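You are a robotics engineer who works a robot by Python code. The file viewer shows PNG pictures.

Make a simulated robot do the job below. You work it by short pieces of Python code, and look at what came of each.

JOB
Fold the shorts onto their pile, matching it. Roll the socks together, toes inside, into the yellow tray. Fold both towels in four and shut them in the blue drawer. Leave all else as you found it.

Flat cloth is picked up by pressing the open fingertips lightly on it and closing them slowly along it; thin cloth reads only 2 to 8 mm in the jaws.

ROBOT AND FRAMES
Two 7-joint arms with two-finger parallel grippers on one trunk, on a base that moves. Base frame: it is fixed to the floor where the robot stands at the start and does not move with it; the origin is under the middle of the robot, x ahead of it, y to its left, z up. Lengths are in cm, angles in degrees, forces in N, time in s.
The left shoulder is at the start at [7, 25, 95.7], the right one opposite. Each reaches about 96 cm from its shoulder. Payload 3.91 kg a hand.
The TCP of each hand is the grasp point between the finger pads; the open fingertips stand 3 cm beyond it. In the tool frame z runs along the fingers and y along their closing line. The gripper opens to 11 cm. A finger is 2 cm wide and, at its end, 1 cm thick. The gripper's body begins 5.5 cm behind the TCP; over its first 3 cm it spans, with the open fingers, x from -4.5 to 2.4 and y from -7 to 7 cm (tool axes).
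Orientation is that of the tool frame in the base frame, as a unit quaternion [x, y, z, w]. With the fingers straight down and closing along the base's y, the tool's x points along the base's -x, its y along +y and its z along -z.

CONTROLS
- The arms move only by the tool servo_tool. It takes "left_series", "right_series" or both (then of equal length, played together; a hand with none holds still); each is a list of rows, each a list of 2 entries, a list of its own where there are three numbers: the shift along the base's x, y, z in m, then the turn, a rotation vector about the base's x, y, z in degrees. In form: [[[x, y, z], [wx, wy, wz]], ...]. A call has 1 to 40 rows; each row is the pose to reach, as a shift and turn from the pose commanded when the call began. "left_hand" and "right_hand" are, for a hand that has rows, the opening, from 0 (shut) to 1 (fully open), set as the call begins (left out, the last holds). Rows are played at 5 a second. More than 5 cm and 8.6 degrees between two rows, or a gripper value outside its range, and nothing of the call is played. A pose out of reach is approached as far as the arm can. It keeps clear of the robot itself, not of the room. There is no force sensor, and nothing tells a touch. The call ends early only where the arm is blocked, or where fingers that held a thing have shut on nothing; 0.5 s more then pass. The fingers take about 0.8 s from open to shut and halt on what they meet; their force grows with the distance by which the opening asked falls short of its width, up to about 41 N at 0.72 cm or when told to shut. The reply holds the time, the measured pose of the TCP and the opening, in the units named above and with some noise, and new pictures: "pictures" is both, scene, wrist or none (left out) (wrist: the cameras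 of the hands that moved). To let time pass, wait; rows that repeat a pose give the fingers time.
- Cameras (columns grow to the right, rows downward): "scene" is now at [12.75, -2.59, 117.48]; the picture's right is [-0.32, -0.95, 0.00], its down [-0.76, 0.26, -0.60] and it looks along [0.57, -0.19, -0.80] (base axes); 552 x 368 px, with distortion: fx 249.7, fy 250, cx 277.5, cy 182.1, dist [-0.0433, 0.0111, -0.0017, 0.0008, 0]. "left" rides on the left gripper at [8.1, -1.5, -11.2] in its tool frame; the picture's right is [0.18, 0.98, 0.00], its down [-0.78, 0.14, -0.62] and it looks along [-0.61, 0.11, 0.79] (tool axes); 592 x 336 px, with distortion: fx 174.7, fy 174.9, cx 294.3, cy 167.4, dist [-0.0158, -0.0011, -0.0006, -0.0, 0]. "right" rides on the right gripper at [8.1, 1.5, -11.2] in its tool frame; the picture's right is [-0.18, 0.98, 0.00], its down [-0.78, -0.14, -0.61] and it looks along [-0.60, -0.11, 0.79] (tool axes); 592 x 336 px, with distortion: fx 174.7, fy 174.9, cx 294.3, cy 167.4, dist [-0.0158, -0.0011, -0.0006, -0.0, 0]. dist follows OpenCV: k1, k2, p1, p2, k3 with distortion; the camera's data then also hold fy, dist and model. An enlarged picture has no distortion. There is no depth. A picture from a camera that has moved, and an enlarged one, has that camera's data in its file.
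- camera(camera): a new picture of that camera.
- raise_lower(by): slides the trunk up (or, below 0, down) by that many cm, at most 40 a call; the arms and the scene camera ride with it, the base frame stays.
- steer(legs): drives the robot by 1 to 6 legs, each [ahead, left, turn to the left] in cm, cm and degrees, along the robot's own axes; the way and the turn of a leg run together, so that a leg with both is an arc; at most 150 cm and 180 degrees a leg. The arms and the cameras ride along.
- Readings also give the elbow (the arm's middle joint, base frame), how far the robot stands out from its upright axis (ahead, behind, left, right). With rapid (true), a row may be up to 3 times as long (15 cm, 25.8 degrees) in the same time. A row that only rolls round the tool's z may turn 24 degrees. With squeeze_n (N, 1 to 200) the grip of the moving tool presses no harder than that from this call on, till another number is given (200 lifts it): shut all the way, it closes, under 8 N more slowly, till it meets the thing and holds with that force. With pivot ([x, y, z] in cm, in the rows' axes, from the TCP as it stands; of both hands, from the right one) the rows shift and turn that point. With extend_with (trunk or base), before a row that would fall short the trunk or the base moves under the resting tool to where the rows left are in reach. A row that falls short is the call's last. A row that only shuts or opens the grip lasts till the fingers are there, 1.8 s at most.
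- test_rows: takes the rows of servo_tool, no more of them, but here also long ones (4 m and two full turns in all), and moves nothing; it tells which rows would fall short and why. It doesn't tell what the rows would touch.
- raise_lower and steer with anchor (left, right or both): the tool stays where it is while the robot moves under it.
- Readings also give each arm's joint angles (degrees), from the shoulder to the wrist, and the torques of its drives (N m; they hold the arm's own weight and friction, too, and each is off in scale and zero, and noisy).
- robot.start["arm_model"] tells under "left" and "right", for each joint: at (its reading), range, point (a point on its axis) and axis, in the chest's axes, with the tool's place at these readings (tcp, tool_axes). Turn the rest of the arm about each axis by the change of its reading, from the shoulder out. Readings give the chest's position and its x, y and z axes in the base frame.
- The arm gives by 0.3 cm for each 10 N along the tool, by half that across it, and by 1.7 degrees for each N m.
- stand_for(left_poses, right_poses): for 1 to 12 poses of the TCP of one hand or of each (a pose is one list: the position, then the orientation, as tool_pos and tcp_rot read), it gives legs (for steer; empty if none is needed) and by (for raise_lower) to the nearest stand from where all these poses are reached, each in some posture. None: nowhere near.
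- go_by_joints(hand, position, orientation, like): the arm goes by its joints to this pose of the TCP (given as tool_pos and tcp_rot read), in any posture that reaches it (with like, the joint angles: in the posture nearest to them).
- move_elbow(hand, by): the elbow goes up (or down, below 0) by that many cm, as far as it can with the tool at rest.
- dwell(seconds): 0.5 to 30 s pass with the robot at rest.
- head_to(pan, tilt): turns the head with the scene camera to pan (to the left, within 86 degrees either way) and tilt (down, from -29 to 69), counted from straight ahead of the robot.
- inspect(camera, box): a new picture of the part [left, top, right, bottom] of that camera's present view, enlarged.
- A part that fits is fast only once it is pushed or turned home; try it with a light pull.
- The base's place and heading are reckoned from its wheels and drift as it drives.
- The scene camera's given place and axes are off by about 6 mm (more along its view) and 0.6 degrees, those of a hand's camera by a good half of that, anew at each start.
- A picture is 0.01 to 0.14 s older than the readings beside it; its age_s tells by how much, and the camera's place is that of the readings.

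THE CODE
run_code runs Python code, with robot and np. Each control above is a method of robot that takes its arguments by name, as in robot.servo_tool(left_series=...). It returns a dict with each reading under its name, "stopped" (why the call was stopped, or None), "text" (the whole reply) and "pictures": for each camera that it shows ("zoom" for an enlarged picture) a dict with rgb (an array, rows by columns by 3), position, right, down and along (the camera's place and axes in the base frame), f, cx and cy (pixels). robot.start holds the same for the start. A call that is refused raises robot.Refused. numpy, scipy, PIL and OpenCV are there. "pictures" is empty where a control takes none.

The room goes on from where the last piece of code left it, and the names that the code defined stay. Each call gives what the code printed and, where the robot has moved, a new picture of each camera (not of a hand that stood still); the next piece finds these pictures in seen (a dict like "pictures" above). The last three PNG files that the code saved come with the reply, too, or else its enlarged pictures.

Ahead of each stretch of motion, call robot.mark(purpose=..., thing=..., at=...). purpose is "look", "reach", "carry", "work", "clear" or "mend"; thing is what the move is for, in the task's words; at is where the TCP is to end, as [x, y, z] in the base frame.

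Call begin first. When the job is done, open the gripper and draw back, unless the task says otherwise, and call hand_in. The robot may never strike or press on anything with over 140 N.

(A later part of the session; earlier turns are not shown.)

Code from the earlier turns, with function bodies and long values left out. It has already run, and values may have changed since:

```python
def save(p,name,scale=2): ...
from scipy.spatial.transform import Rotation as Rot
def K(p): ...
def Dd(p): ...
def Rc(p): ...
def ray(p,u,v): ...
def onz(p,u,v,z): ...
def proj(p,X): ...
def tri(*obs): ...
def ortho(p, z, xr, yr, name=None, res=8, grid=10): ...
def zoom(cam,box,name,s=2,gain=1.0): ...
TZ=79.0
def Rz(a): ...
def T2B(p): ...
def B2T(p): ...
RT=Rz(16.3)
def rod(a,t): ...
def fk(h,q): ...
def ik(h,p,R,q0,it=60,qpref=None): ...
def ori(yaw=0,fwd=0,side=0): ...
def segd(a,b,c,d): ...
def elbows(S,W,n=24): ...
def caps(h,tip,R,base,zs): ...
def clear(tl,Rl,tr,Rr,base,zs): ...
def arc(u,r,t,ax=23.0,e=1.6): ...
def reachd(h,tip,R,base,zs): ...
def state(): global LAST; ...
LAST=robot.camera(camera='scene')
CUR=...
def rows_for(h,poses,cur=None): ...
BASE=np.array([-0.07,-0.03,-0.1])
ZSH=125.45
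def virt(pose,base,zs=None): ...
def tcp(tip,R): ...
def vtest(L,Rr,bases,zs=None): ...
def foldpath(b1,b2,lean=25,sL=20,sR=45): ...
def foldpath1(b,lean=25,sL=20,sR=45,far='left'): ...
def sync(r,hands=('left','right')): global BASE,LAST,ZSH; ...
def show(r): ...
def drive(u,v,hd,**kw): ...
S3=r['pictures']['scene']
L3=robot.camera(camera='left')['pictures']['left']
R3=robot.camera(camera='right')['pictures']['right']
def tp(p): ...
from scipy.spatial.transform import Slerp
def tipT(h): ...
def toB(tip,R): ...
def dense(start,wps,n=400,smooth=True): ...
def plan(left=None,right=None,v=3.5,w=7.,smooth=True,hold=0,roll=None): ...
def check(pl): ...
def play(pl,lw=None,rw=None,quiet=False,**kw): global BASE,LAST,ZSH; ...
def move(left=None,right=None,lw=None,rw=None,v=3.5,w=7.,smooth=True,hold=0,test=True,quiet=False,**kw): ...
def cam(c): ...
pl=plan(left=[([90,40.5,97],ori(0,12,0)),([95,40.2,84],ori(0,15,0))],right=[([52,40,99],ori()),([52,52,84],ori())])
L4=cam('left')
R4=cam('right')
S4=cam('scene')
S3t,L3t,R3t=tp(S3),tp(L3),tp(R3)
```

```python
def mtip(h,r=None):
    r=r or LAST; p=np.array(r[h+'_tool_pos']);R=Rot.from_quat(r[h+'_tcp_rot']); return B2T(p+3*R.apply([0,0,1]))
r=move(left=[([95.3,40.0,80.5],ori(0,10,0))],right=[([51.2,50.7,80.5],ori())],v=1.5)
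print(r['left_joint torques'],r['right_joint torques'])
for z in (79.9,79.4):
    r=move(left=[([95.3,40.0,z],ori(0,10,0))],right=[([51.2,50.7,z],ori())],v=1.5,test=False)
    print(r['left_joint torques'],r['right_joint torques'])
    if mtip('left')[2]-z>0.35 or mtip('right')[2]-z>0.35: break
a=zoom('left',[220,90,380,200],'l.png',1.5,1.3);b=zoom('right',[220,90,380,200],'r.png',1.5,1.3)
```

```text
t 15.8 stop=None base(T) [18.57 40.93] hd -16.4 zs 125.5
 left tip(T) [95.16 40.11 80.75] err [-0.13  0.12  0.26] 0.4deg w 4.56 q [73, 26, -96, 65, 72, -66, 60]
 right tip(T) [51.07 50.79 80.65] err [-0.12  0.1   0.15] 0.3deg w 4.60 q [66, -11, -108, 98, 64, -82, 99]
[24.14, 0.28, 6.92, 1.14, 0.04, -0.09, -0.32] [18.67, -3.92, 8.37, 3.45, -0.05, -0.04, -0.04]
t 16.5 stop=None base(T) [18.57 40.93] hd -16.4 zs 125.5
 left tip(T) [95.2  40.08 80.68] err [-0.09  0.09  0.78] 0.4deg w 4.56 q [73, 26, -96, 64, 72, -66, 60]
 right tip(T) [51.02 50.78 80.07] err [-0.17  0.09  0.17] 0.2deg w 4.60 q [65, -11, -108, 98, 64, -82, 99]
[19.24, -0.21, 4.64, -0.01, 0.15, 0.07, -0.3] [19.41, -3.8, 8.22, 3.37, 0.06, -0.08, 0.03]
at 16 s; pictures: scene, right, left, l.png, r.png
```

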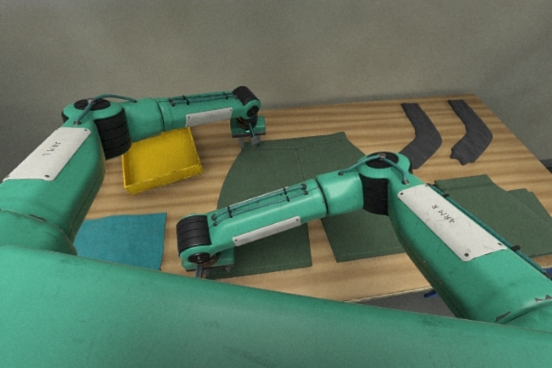

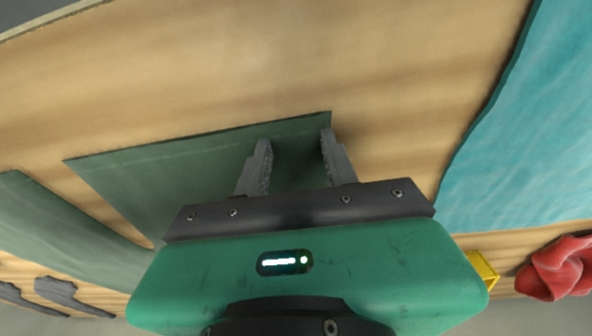

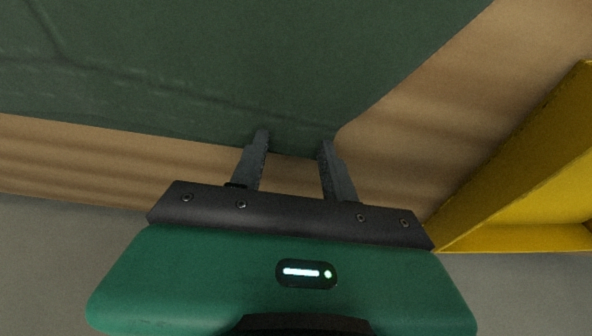

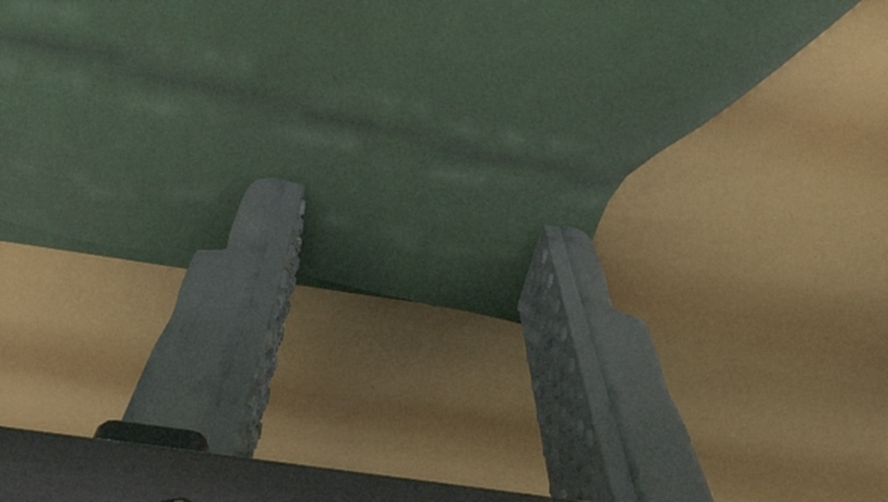

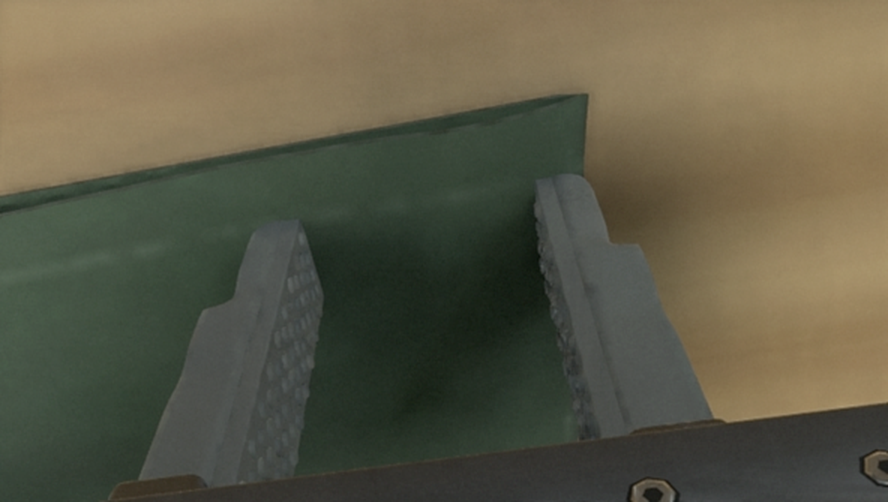

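```python
for z in (79.35,78.95):
    r=move(right=[([51.2,50.7,z],ori())],v=1.5,test=False)
    print(r['right_joint torques'])
    if mtip('right')[2]-z>0.45: break
b=zoom('right',[220,90,380,200],'r.png',1.5,1.3)
```

```text
t 16.9 stop=None base(T) [18.57 40.93] hd -16.4 zs 125.5
 left tip(T) [95.2  40.08 80.68] err [-0.09  0.09  0.78] 0.4deg w 4.56 q [73, 26, -96, 64, 72, -66, 60]
 right tip(T) [51.06 50.79 79.96] err [-0.14  0.11  0.61] 0.3deg w 4.60 q [65, -11, -108, 97, 64, -81, 98]
[16.22, -1.67, 4.65, 1.59, -0.33, 0.11, -0.05]
at 17 s; pictures: scene, r.png
```

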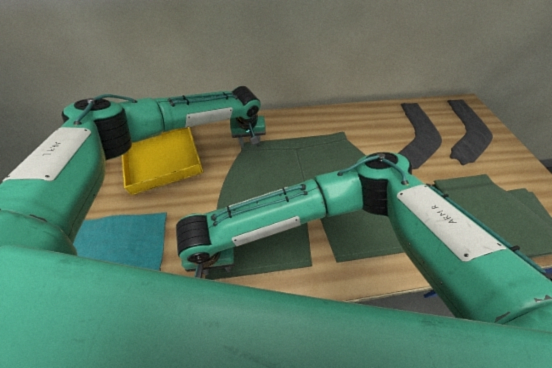

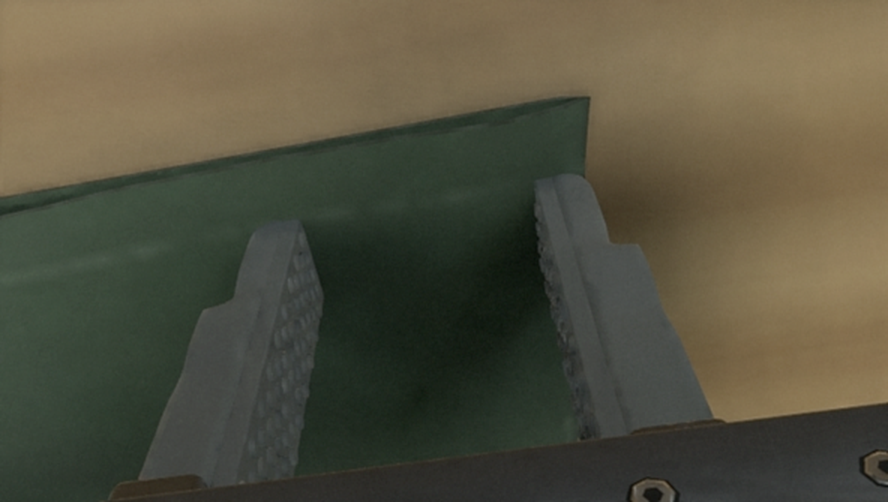

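```python
def grip(lw=None,rw=None,rows=1,quiet=False,**kw):
    pl={}
    if lw is not None: pl['left']=[CUR['left']]*rows
    if rw is not None: pl['right']=[CUR['right']]*rows
    return play(pl,lw,rw,quiet,**kw)
def pinch(hands,w0,step=1.2,**kw):
    ws=list(np.arange(w0-step,1.0,-step))+[0.]
    for w in ws:
        r=grip(lw=w if 'left' in hands else None,rw=w if 'right' in hands else None,quiet=w>0,**kw)
    return r
robot.mark(purpose="work",thing="shorts (pinch the left corners)",at=list(T2B([95.3,40,83])))
r=pinch(('left','right'),4.6)
a=zoom('left',[200,70,400,200],'l.png',1.5,1.3);b=zoom('right',[200,70,400,200],'r.png',1.5,1.3)
```

```text
t 24.1 stop=None base(T) [18.57 40.93] hd -16.4 zs 125.5
 left tip(T) [95.19 39.93 80.69] err [-0.11 -0.05  0.79] 0.3deg w 0.72 q [73, 26, -95, 64, 72, -66, 60]
 right tip(T) [51.11 50.83 79.99] err [-0.08  0.13  0.64] 0.2deg w 0.48 q [65, -11, -108, 97, 64, -81, 98]
at 24 s; pictures: scene, right, left, l.png, r.png
```

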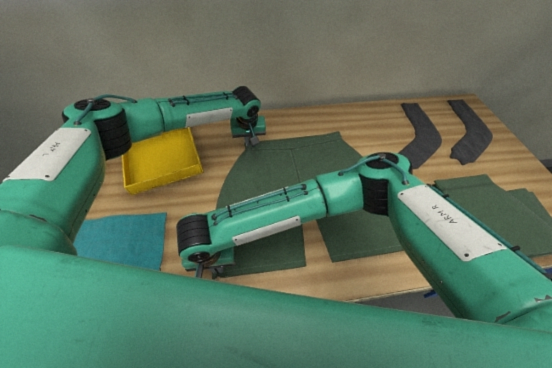

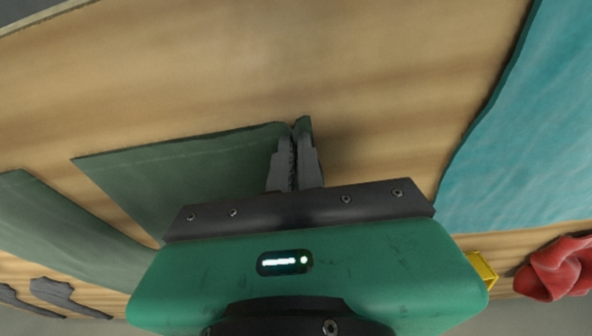

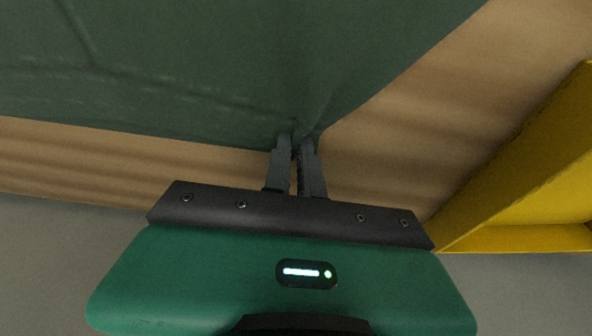

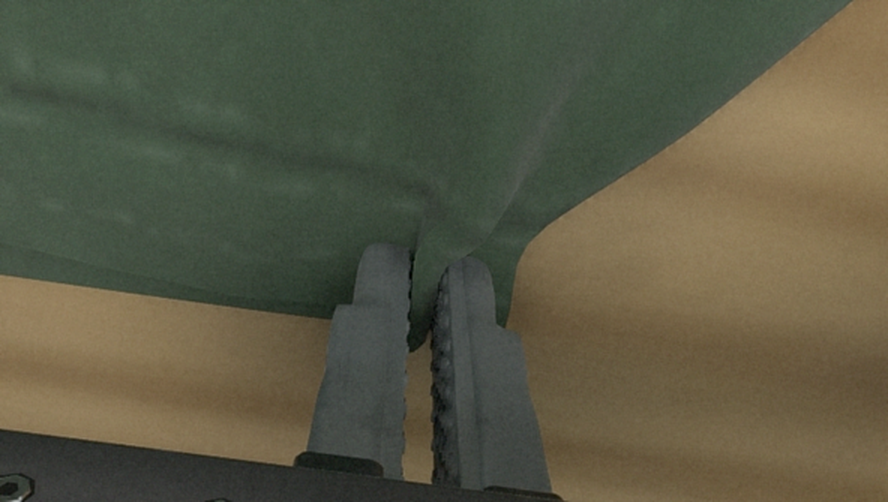

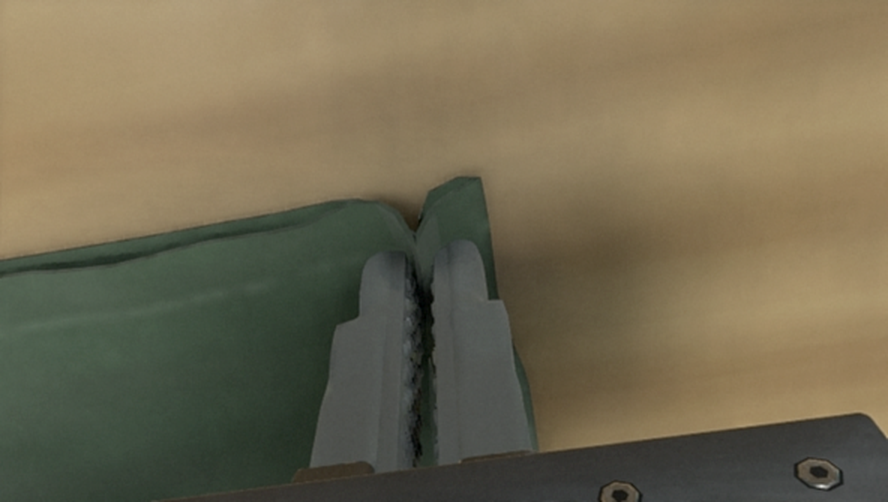

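```python
TZ=79.6
S5=cam('scene');L5=cam('left');R5=cam('right')
ortho(S5,TZ+.3,(40,105),(-25,65),'o1.png',res=11,grid=5)
print(onz(L5,91,66,80.2),onz(R5,72,159,80.),onz(R5,21,169,80.))
b1=(18.57,40.93,-16.4);b2=(18.57,20.93,-16.4)
for sL in (20,30,40):
  for fw in (10,20):
    L=[tcp([95.3,40,81],ori(0,10,0)),tcp([95.3,34.7,90.5],ori(0,10,5)),tcp([95.3,14.7,90.5],ori(0,10,5)),tcp([95.3,9.7,82],ori(0,fw,sL))]
    Rr=[tcp([51.2,50.7,80],ori()),tcp([51.2,34.7,102],ori(0,0,10)),tcp([51.2,14.7,102],ori(0,0,10)),tcp([51.2,-1.6,82],ori(0,0,45))]
    print(sL,fw,vtest(L,Rr,[b1,b1,b2,b2])[:200])
```

```text
[91.53 24.3  80.2 ] [48.79 28.35 80.  ] [48.84 21.11 80.  ]
20 10 every row is in reach
20 20 every row is in reach
30 10 left hand would fall short: row 4 (row 4: the arm is stretched; short by 0.6 cm and 1.0 degrees; the last pose is in reach with the trunk moved by -5.0 cm; with extend_with the robot looks for a place
30 20 every row is in reach
40 10 left hand would fall short: row 4 (row 4: the arm is stretched; short by 2.5 cm and 8.0 degrees; the last pose is in reach with the trunk moved by -15.0 cm; with extend_with the robot looks for a plac
40 20 every row is in reach
at 24 s; pictures: scene, o1.png
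```

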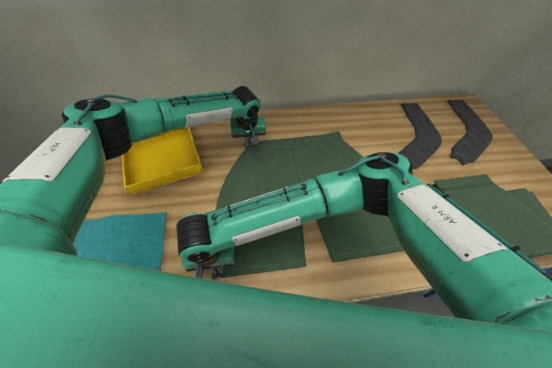

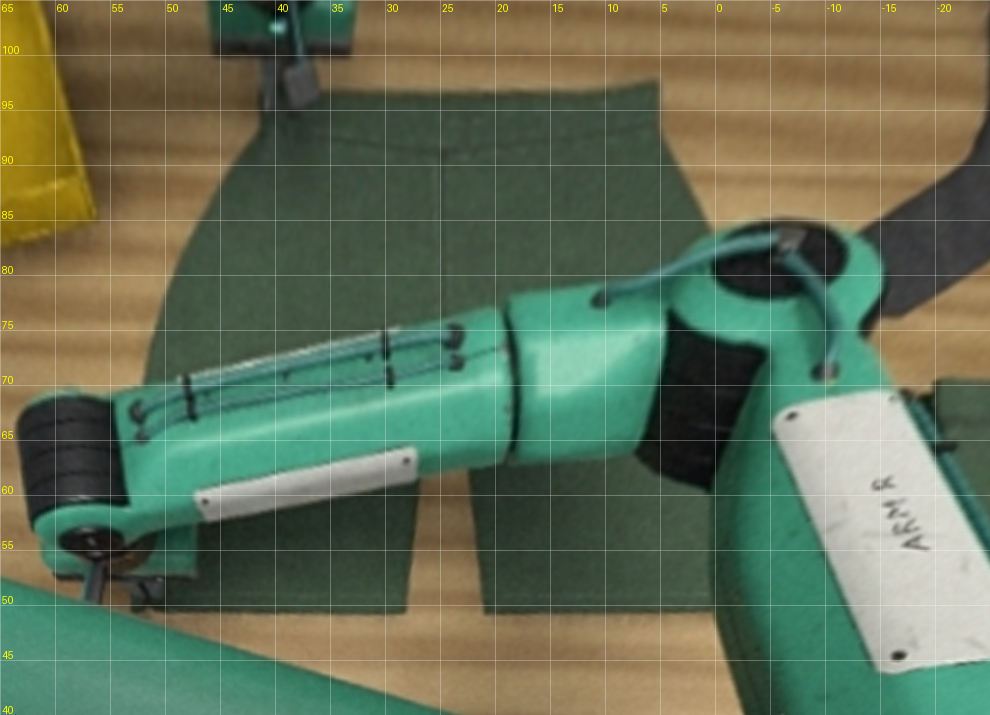

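```python
robot.mark(purpose="work",thing="shorts (fold lengthwise)",at=list(T2B([95.3,9.7,84])))
AX=24.7
def arcpts(u,r0,r1,t0,t1,f0,f1,s0,s1,n=6,z0=80.3):
    out=[]
    for s in np.linspace(0,1,n+1)[1:]:
        t=t0+(t1-t0)*s; r=r0+(r1-r0)*s
        out.append((np.array([u,AX+r*np.cos(t),z0+r*np.sin(t)]),ori(0,f0+(f1-f0)*s,s0+(s1-s0)*s)))
    return out
r=move(left=arcpts(95.2,15.3,15.0,0,np.arccos(10/15.),10,10,0,5),right=arcpts(51.2,26,25.2,0,np.arccos(10/25.2),0,0,0,10,z0=80),v=2.5)
if LAST['left_gripper_width']>0.2 and LAST['right_gripper_width']>0.2:
    S6a=cam('scene'); save(S6a,'s_a.png')
    r=drive(18.57,20.93,-16.4)
S6=cam('scene');L6=cam('left');R6=cam('right');save(S6,'s.png');save(R6,'r.png')
```

```text
t 27.5 stop=None base(T) [18.57 40.93] hd -16.4 zs 125.5
 left tip(T) [95.04 34.74 91.65] err [-0.15  0.05  0.18] 0.2deg w 0.64 q [82, 20, -94, 65, 75, -80, 63]
 right tip(T) [ 51.15  34.76 103.26] err [-0.06  0.08  0.13] 0.4deg w 0.24 q [81, 17, -83, 130, 85, -90, 96]
t 30.0 stop=None base(T) [18.52 21.09] hd -15.9 zs 125.5
 left tip(T) [95.15 15.02 91.59] err [0. 0. 0.] 0.0deg w 0.64 q [82, 20, -94, 65, 75, -80, 63]
 right tip(T) [ 51.26  14.83 103.24] err [0. 0. 0.] 0.0deg w 0.24 q [81, 18, -83, 130, 84, -89, 95]
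at 30 s; pictures: scene, right, left, s_a.png, s.png, r.png
```

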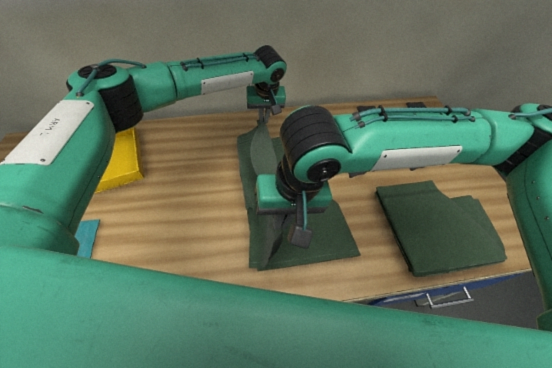

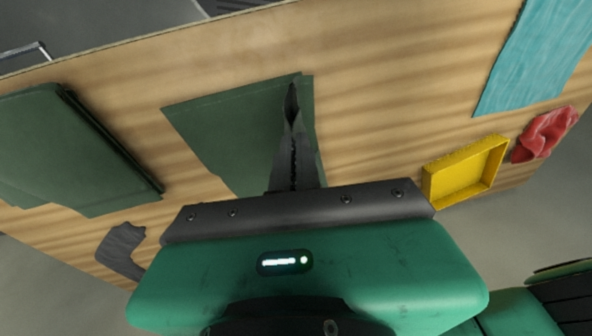

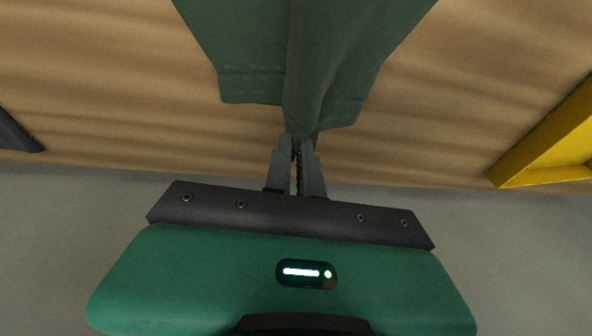

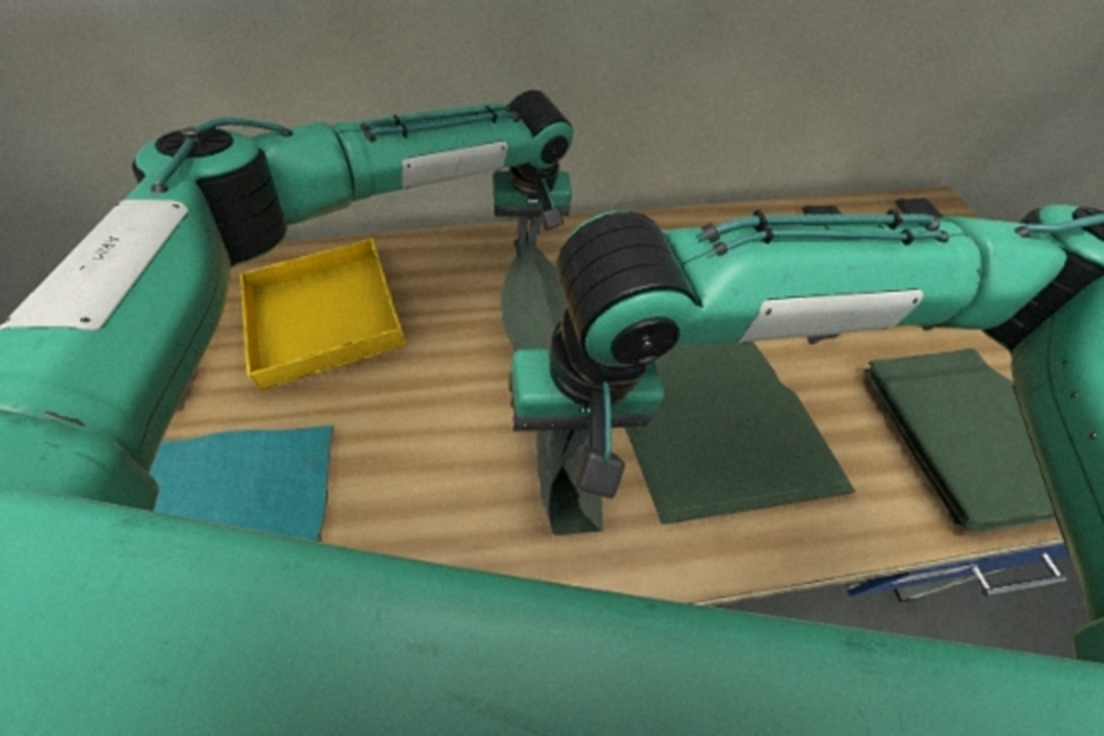

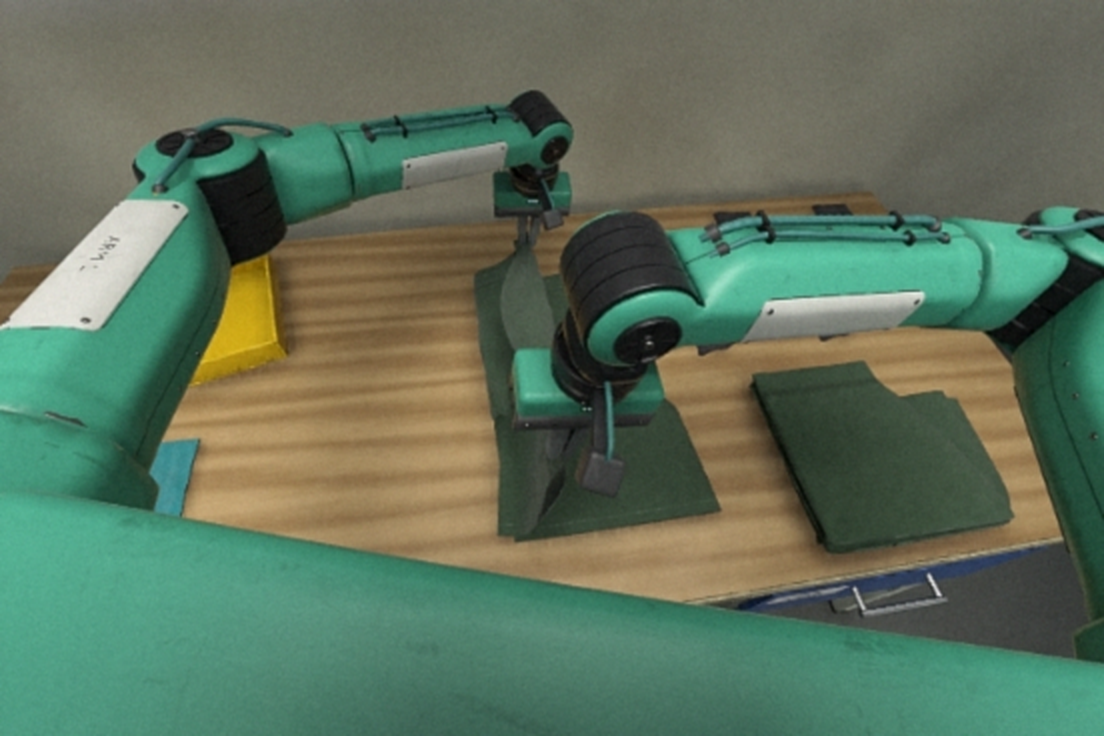

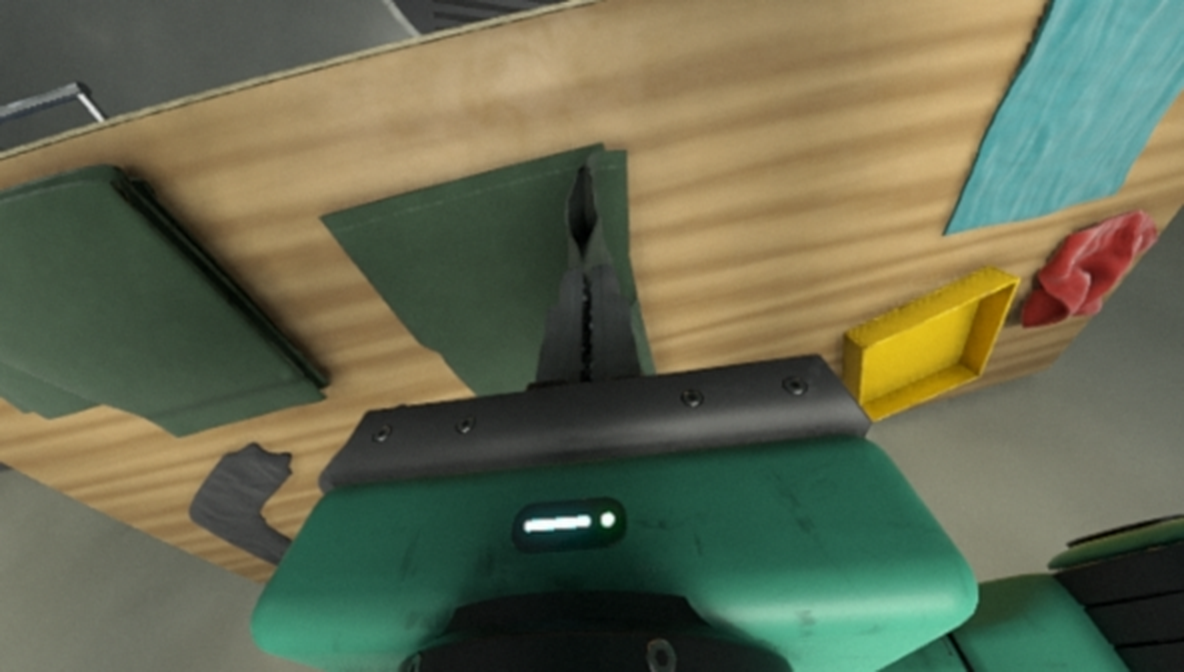

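```python
a=zoom('left',[215,60,375,180],'l.png',1.5,1.5);b=zoom('right',[235,60,355,160],'r.png',1.5,1.5)
c=zoom('scene',[225,190,345,280],'s.png',1.5,1.5)
print('R hem outer',onz(R6,320/2,217/2,80),onz(S6,720/2,511/2,80),'inner',onz(R6,604/2,143/2,80),'L inner',onz(R6,627/2,151/2,80))
print('waist R',onz(L6,221,102,80.2),'fold',onz(L6,353,125,80.4))
```

```text
R hem outer [49.97 -7.37 80.  ] [50.06 -6.99 80.  ] inner [49.51 20.88 80.  ] L inner [50.68 23.06 80.  ]
waist R [98.52  5.71 80.2 ] fold [99.4 26.3 80.4]
at 31 s; pictures: l.png, r.png, s.png
```

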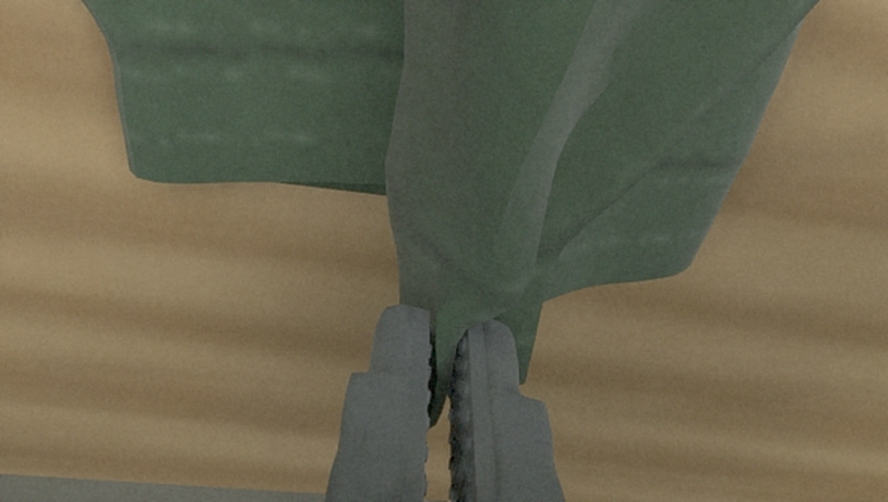

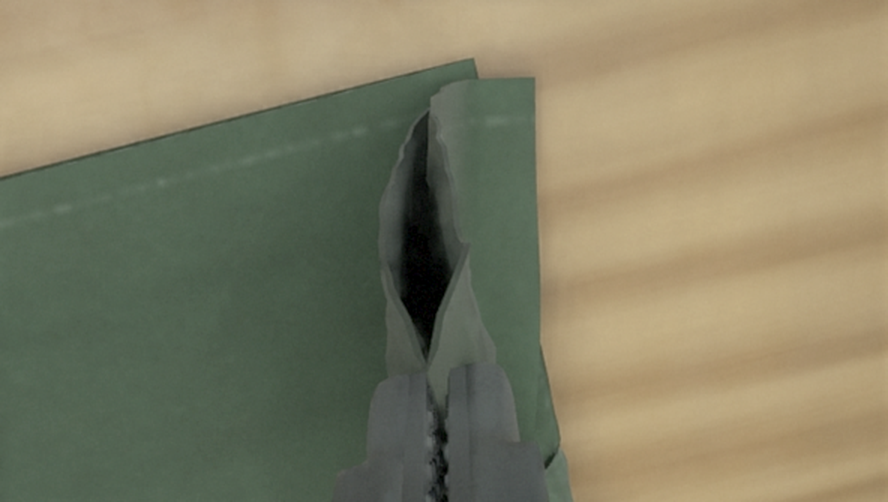

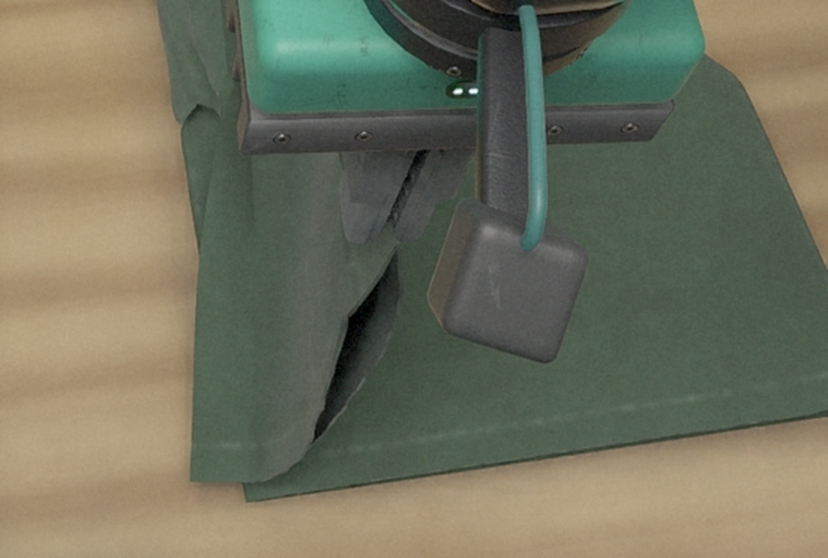

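```python
r=move(left=[([95.2,12.3,87.8],ori(0,15,20)),([95.3,10.3,82.8],ori(0,20,35))],
       right=[([51.8,1.5,93.5],ori(0,0,24)),([52.2,-6.2,82.4],ori(0,0,35))],v=2.5,smooth=0.49)
S7=cam('scene');L7=cam('left');R7=cam('right');save(L7,'l.png');save(R7,'r.png')
ortho(S7,TZ+.6,(40,105),(-25,45),'o1.png',res=11,grid=5);
```

```text
t 34.7 stop=None base(T) [18.52 21.1 ] hd -15.9 zs 125.5
 left tip(T) [95.3  10.43 82.79] err [0.   0.14 0.  ] 0.2deg w 0.64 q [74, -8, -109, 30, 60, -86, 58]
 right tip(T) [52.22 -5.98 82.38] err [ 0.01  0.23 -0.02] 0.3deg w 0.24 q [52, 60, -86, 117, 90, -52, 30]
at 35 s; pictures: scene, right, left, l.png, r.png, o1.png
```

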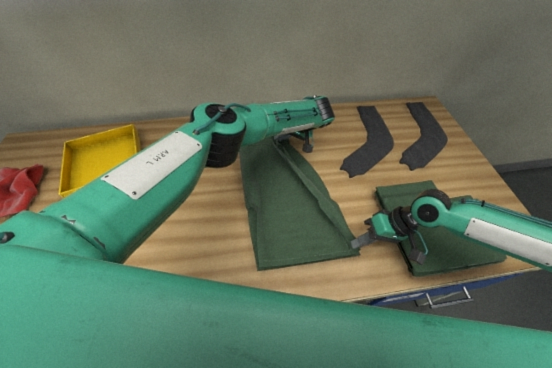

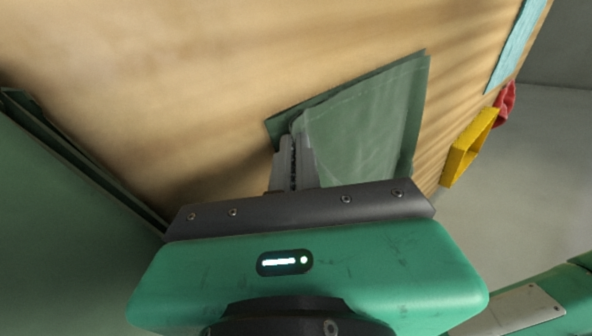

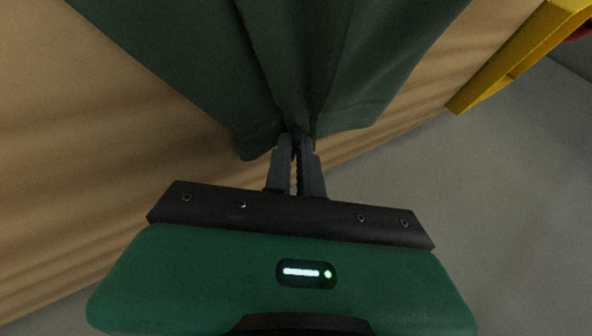

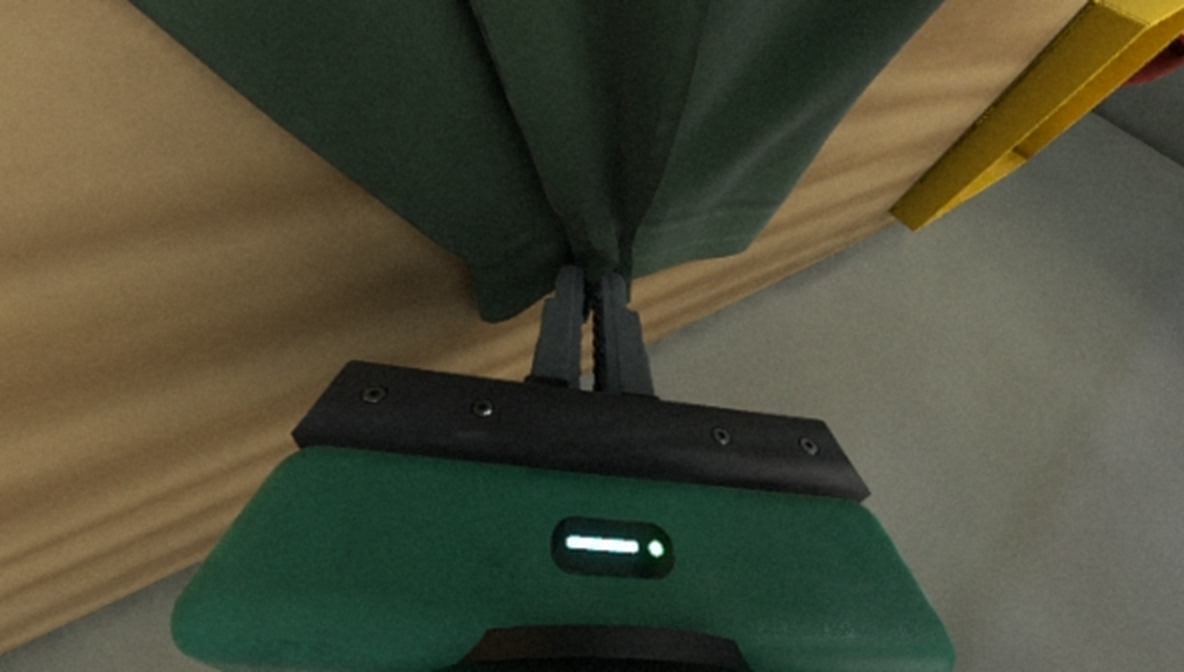

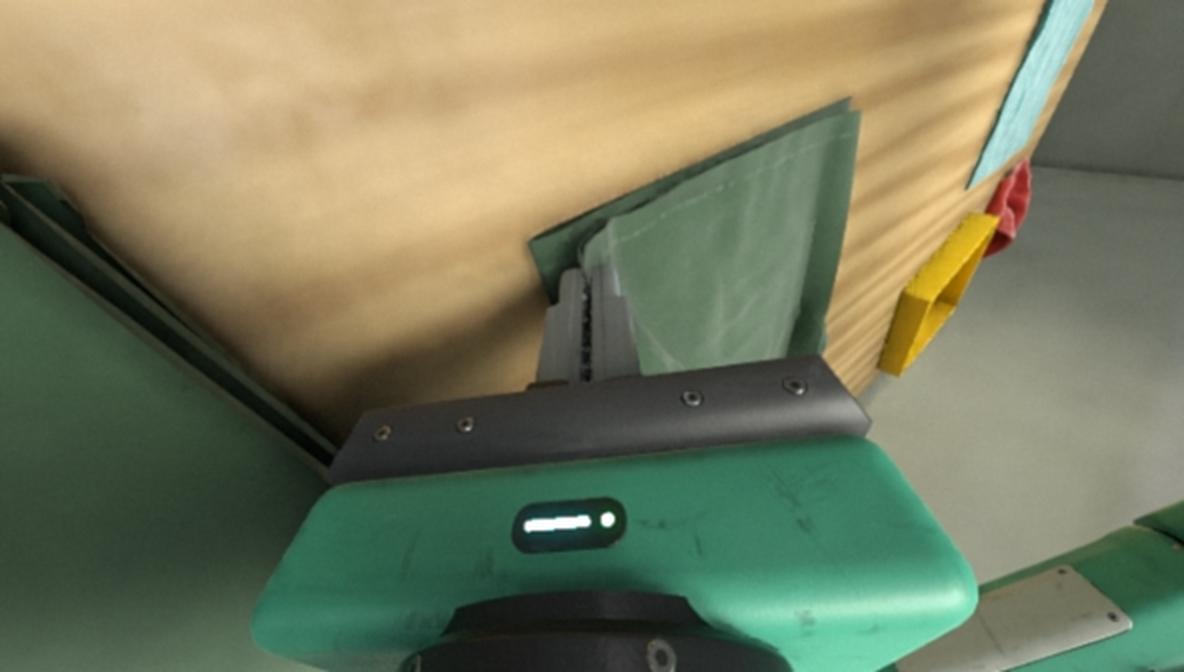

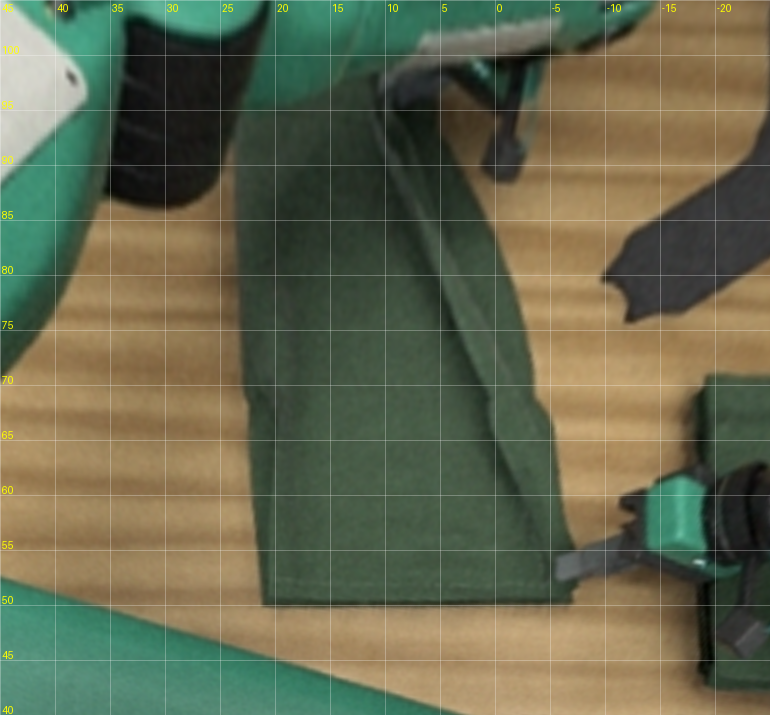

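```python
c=zoom('scene',[235,125,365,275],'s.png',2,1.5)
a=zoom('left',[185,0,400,180],'l.png',1.7,1.8);b=zoom('right',[250,40,440,190],'r.png',1.7,1.3)
```

```text
at 35 s; pictures: s.png, l.png, r.png
```

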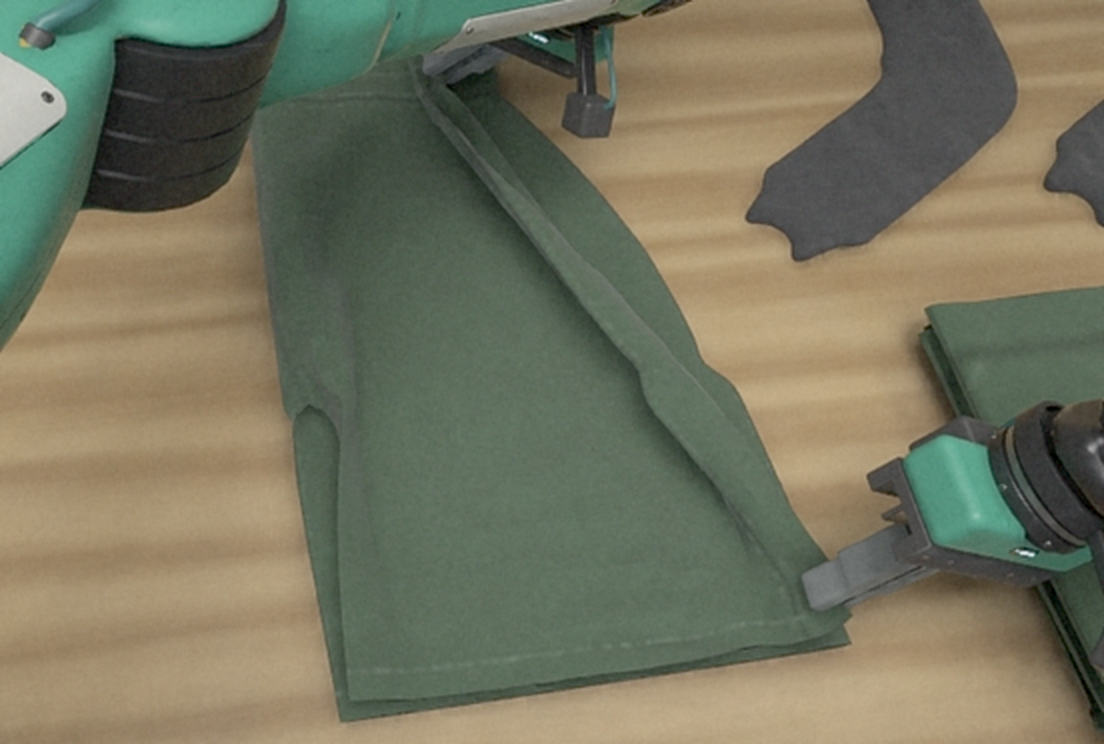

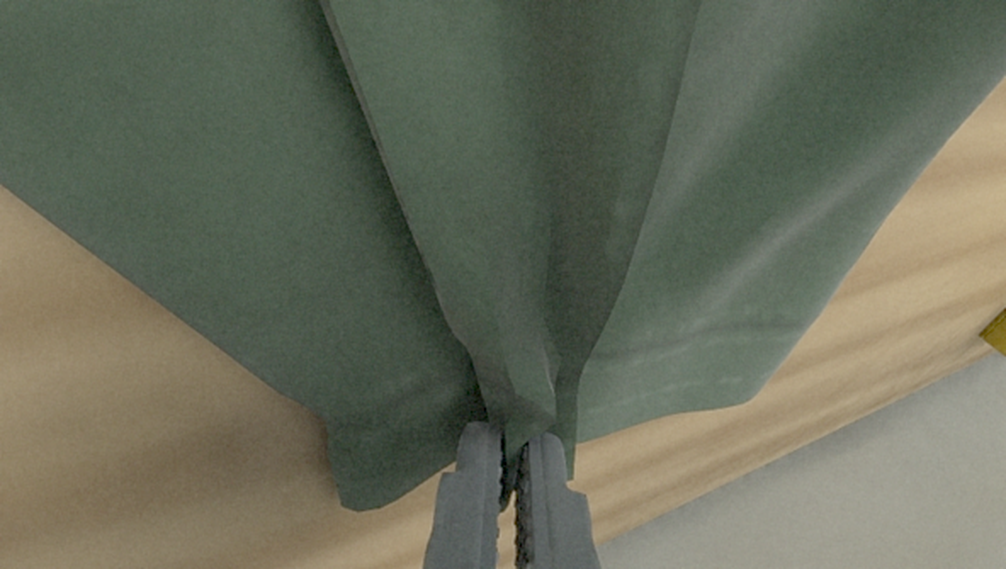

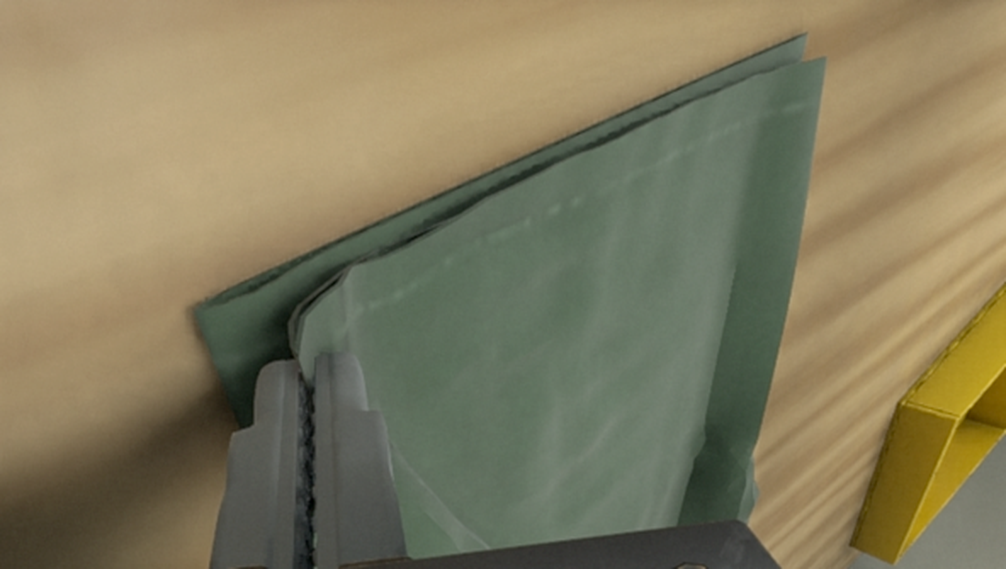

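```python
robot.mark(purpose="clear",thing="shorts (let go of the waist corner)",at=list(T2B([95,8,86])))
r=move(left=[([95.3,10.6,83.4],ori(0,20,35))],lw=5.0,hold=2,test=False)
c=zoom('scene',[235,125,365,275],'s.png',2,1.5)
a=zoom('left',[185,0,400,180],'l.png',1.7,1.8)
```

```text
t 35.4 stop=None base(T) [18.52 21.1 ] hd -15.9 zs 125.5
 left tip(T) [95.31 10.8  83.44] err [0.01 0.19 0.04] 0.1deg w 5.00 q [74, -6, -108, 33, 60, -87, 58]
 right tip(T) [52.21 -6.   82.39] err [ 0.    0.21 -0.01] 0.3deg w 0.24 q [52, 60, -86, 117, 90, -52, 30]
at 36 s; pictures: scene, left, s.png, l.png
```

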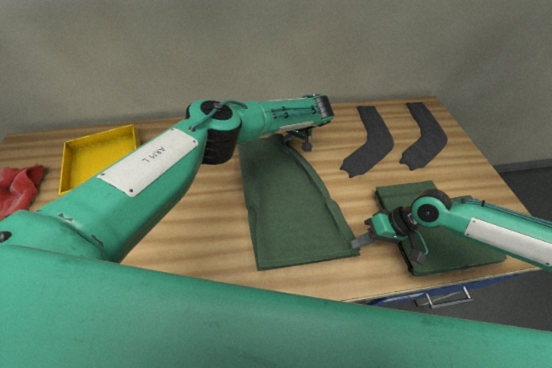

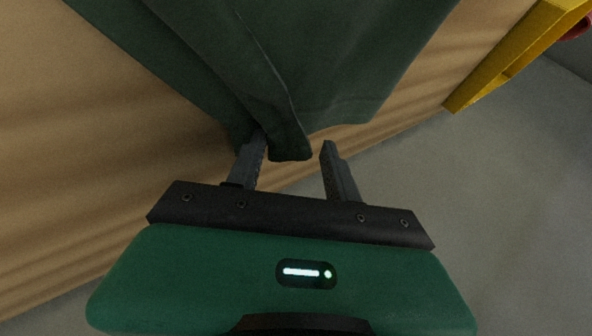

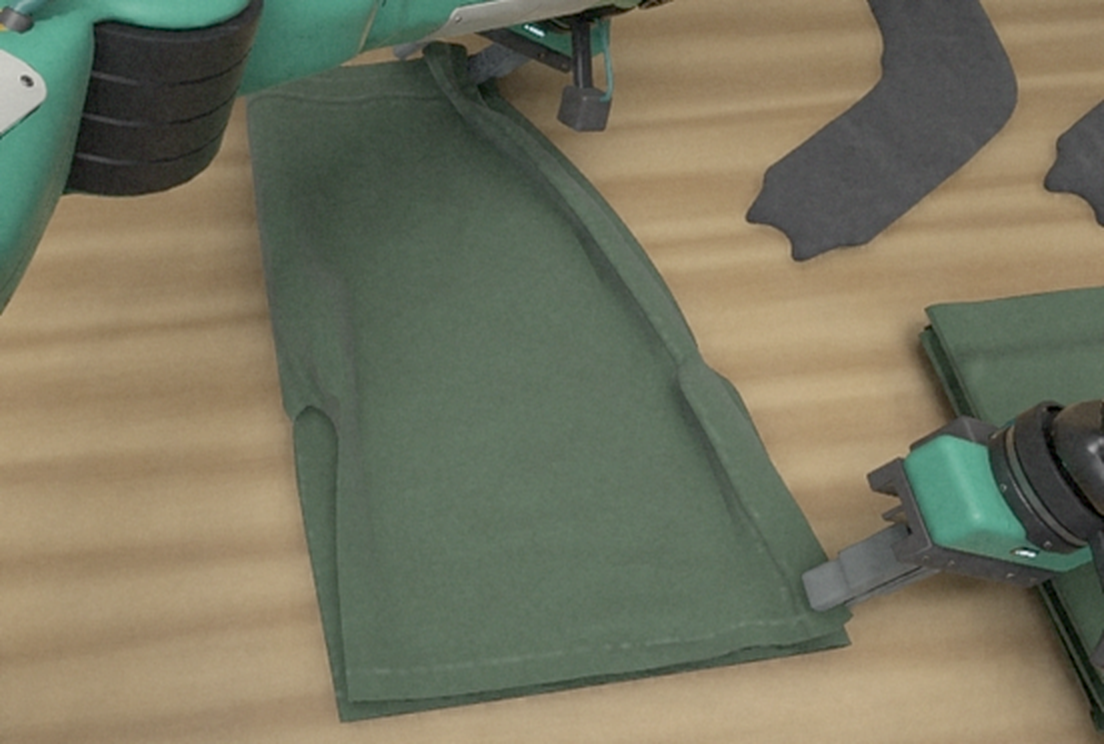

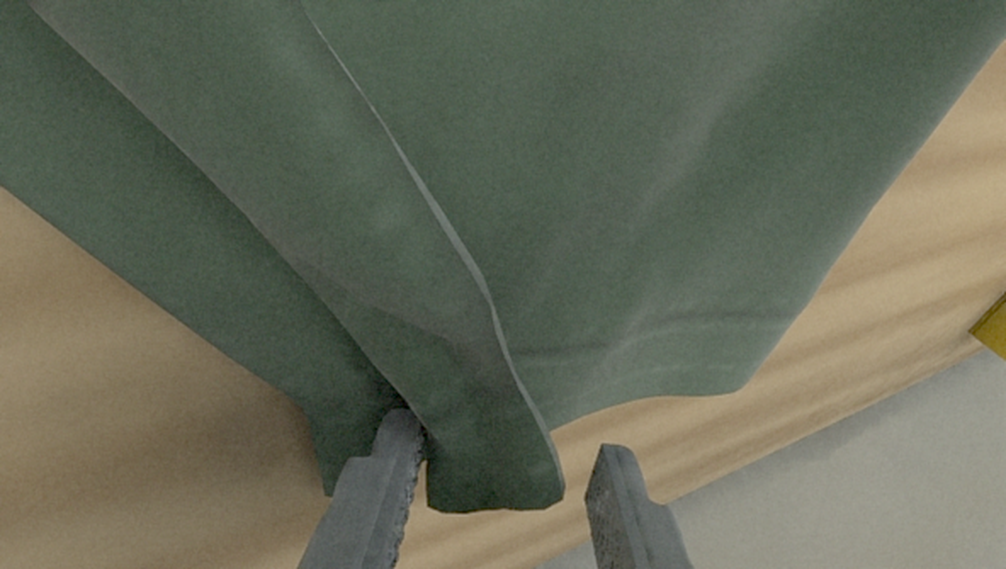

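```python
r=move(left=[([95.3,2.0,83.3],ori(0,25,15))],v=2.,hold=0)
robot.mark(purpose="clear",thing="shorts (let go of the hem corner)",at=list(T2B([55,-8,97])))
r=move(left=[([92,3,92],ori(0,20,5)),([84,22,100],ori(-20,10,0))],right=[([52.2,-9.5,86],ori(0,0,33)),([56,-14,99],ori(15,0,10))],rw=3.5,v=3.5)
c=zoom('scene',[225,115,375,285],'s.png',2,1.4)
S8=cam('scene');ortho(S8,TZ+.6,(38,105),(-55,35),'o1.png',res=11,grid=5);
```

```text
t 37.4 stop=None base(T) [18.52 21.1 ] hd -15.9 zs 125.5
 left tip(T) [95.25  2.19 83.23] err [-0.06  0.2  -0.07] 0.1deg w 5.00 q [75, -6, -104, 38, 60, -73, 68]
 right tip(T) [52.22 -6.01 82.39] err [ 0.01  0.2  -0.01] 0.3deg w 0.24 q [52, 60, -86, 117, 90, -52, 30]
t 40.5 stop=None base(T) [18.52 21.1 ] hd -15.9 zs 125.5
 left tip(T) [ 84.02  22.16 100.04] err [0.03 0.16 0.05] 0.2deg w 5.00 q [90, 40, -95, 101, 79, -82, 58]
 right tip(T) [ 55.94 -13.77  99.01] err [-0.07  0.22  0.01] 0.2deg w 3.52 q [75, 61, -80, 124, 89, -84, 32]
at 41 s; pictures: scene, right, left, s.png, o1.png
```

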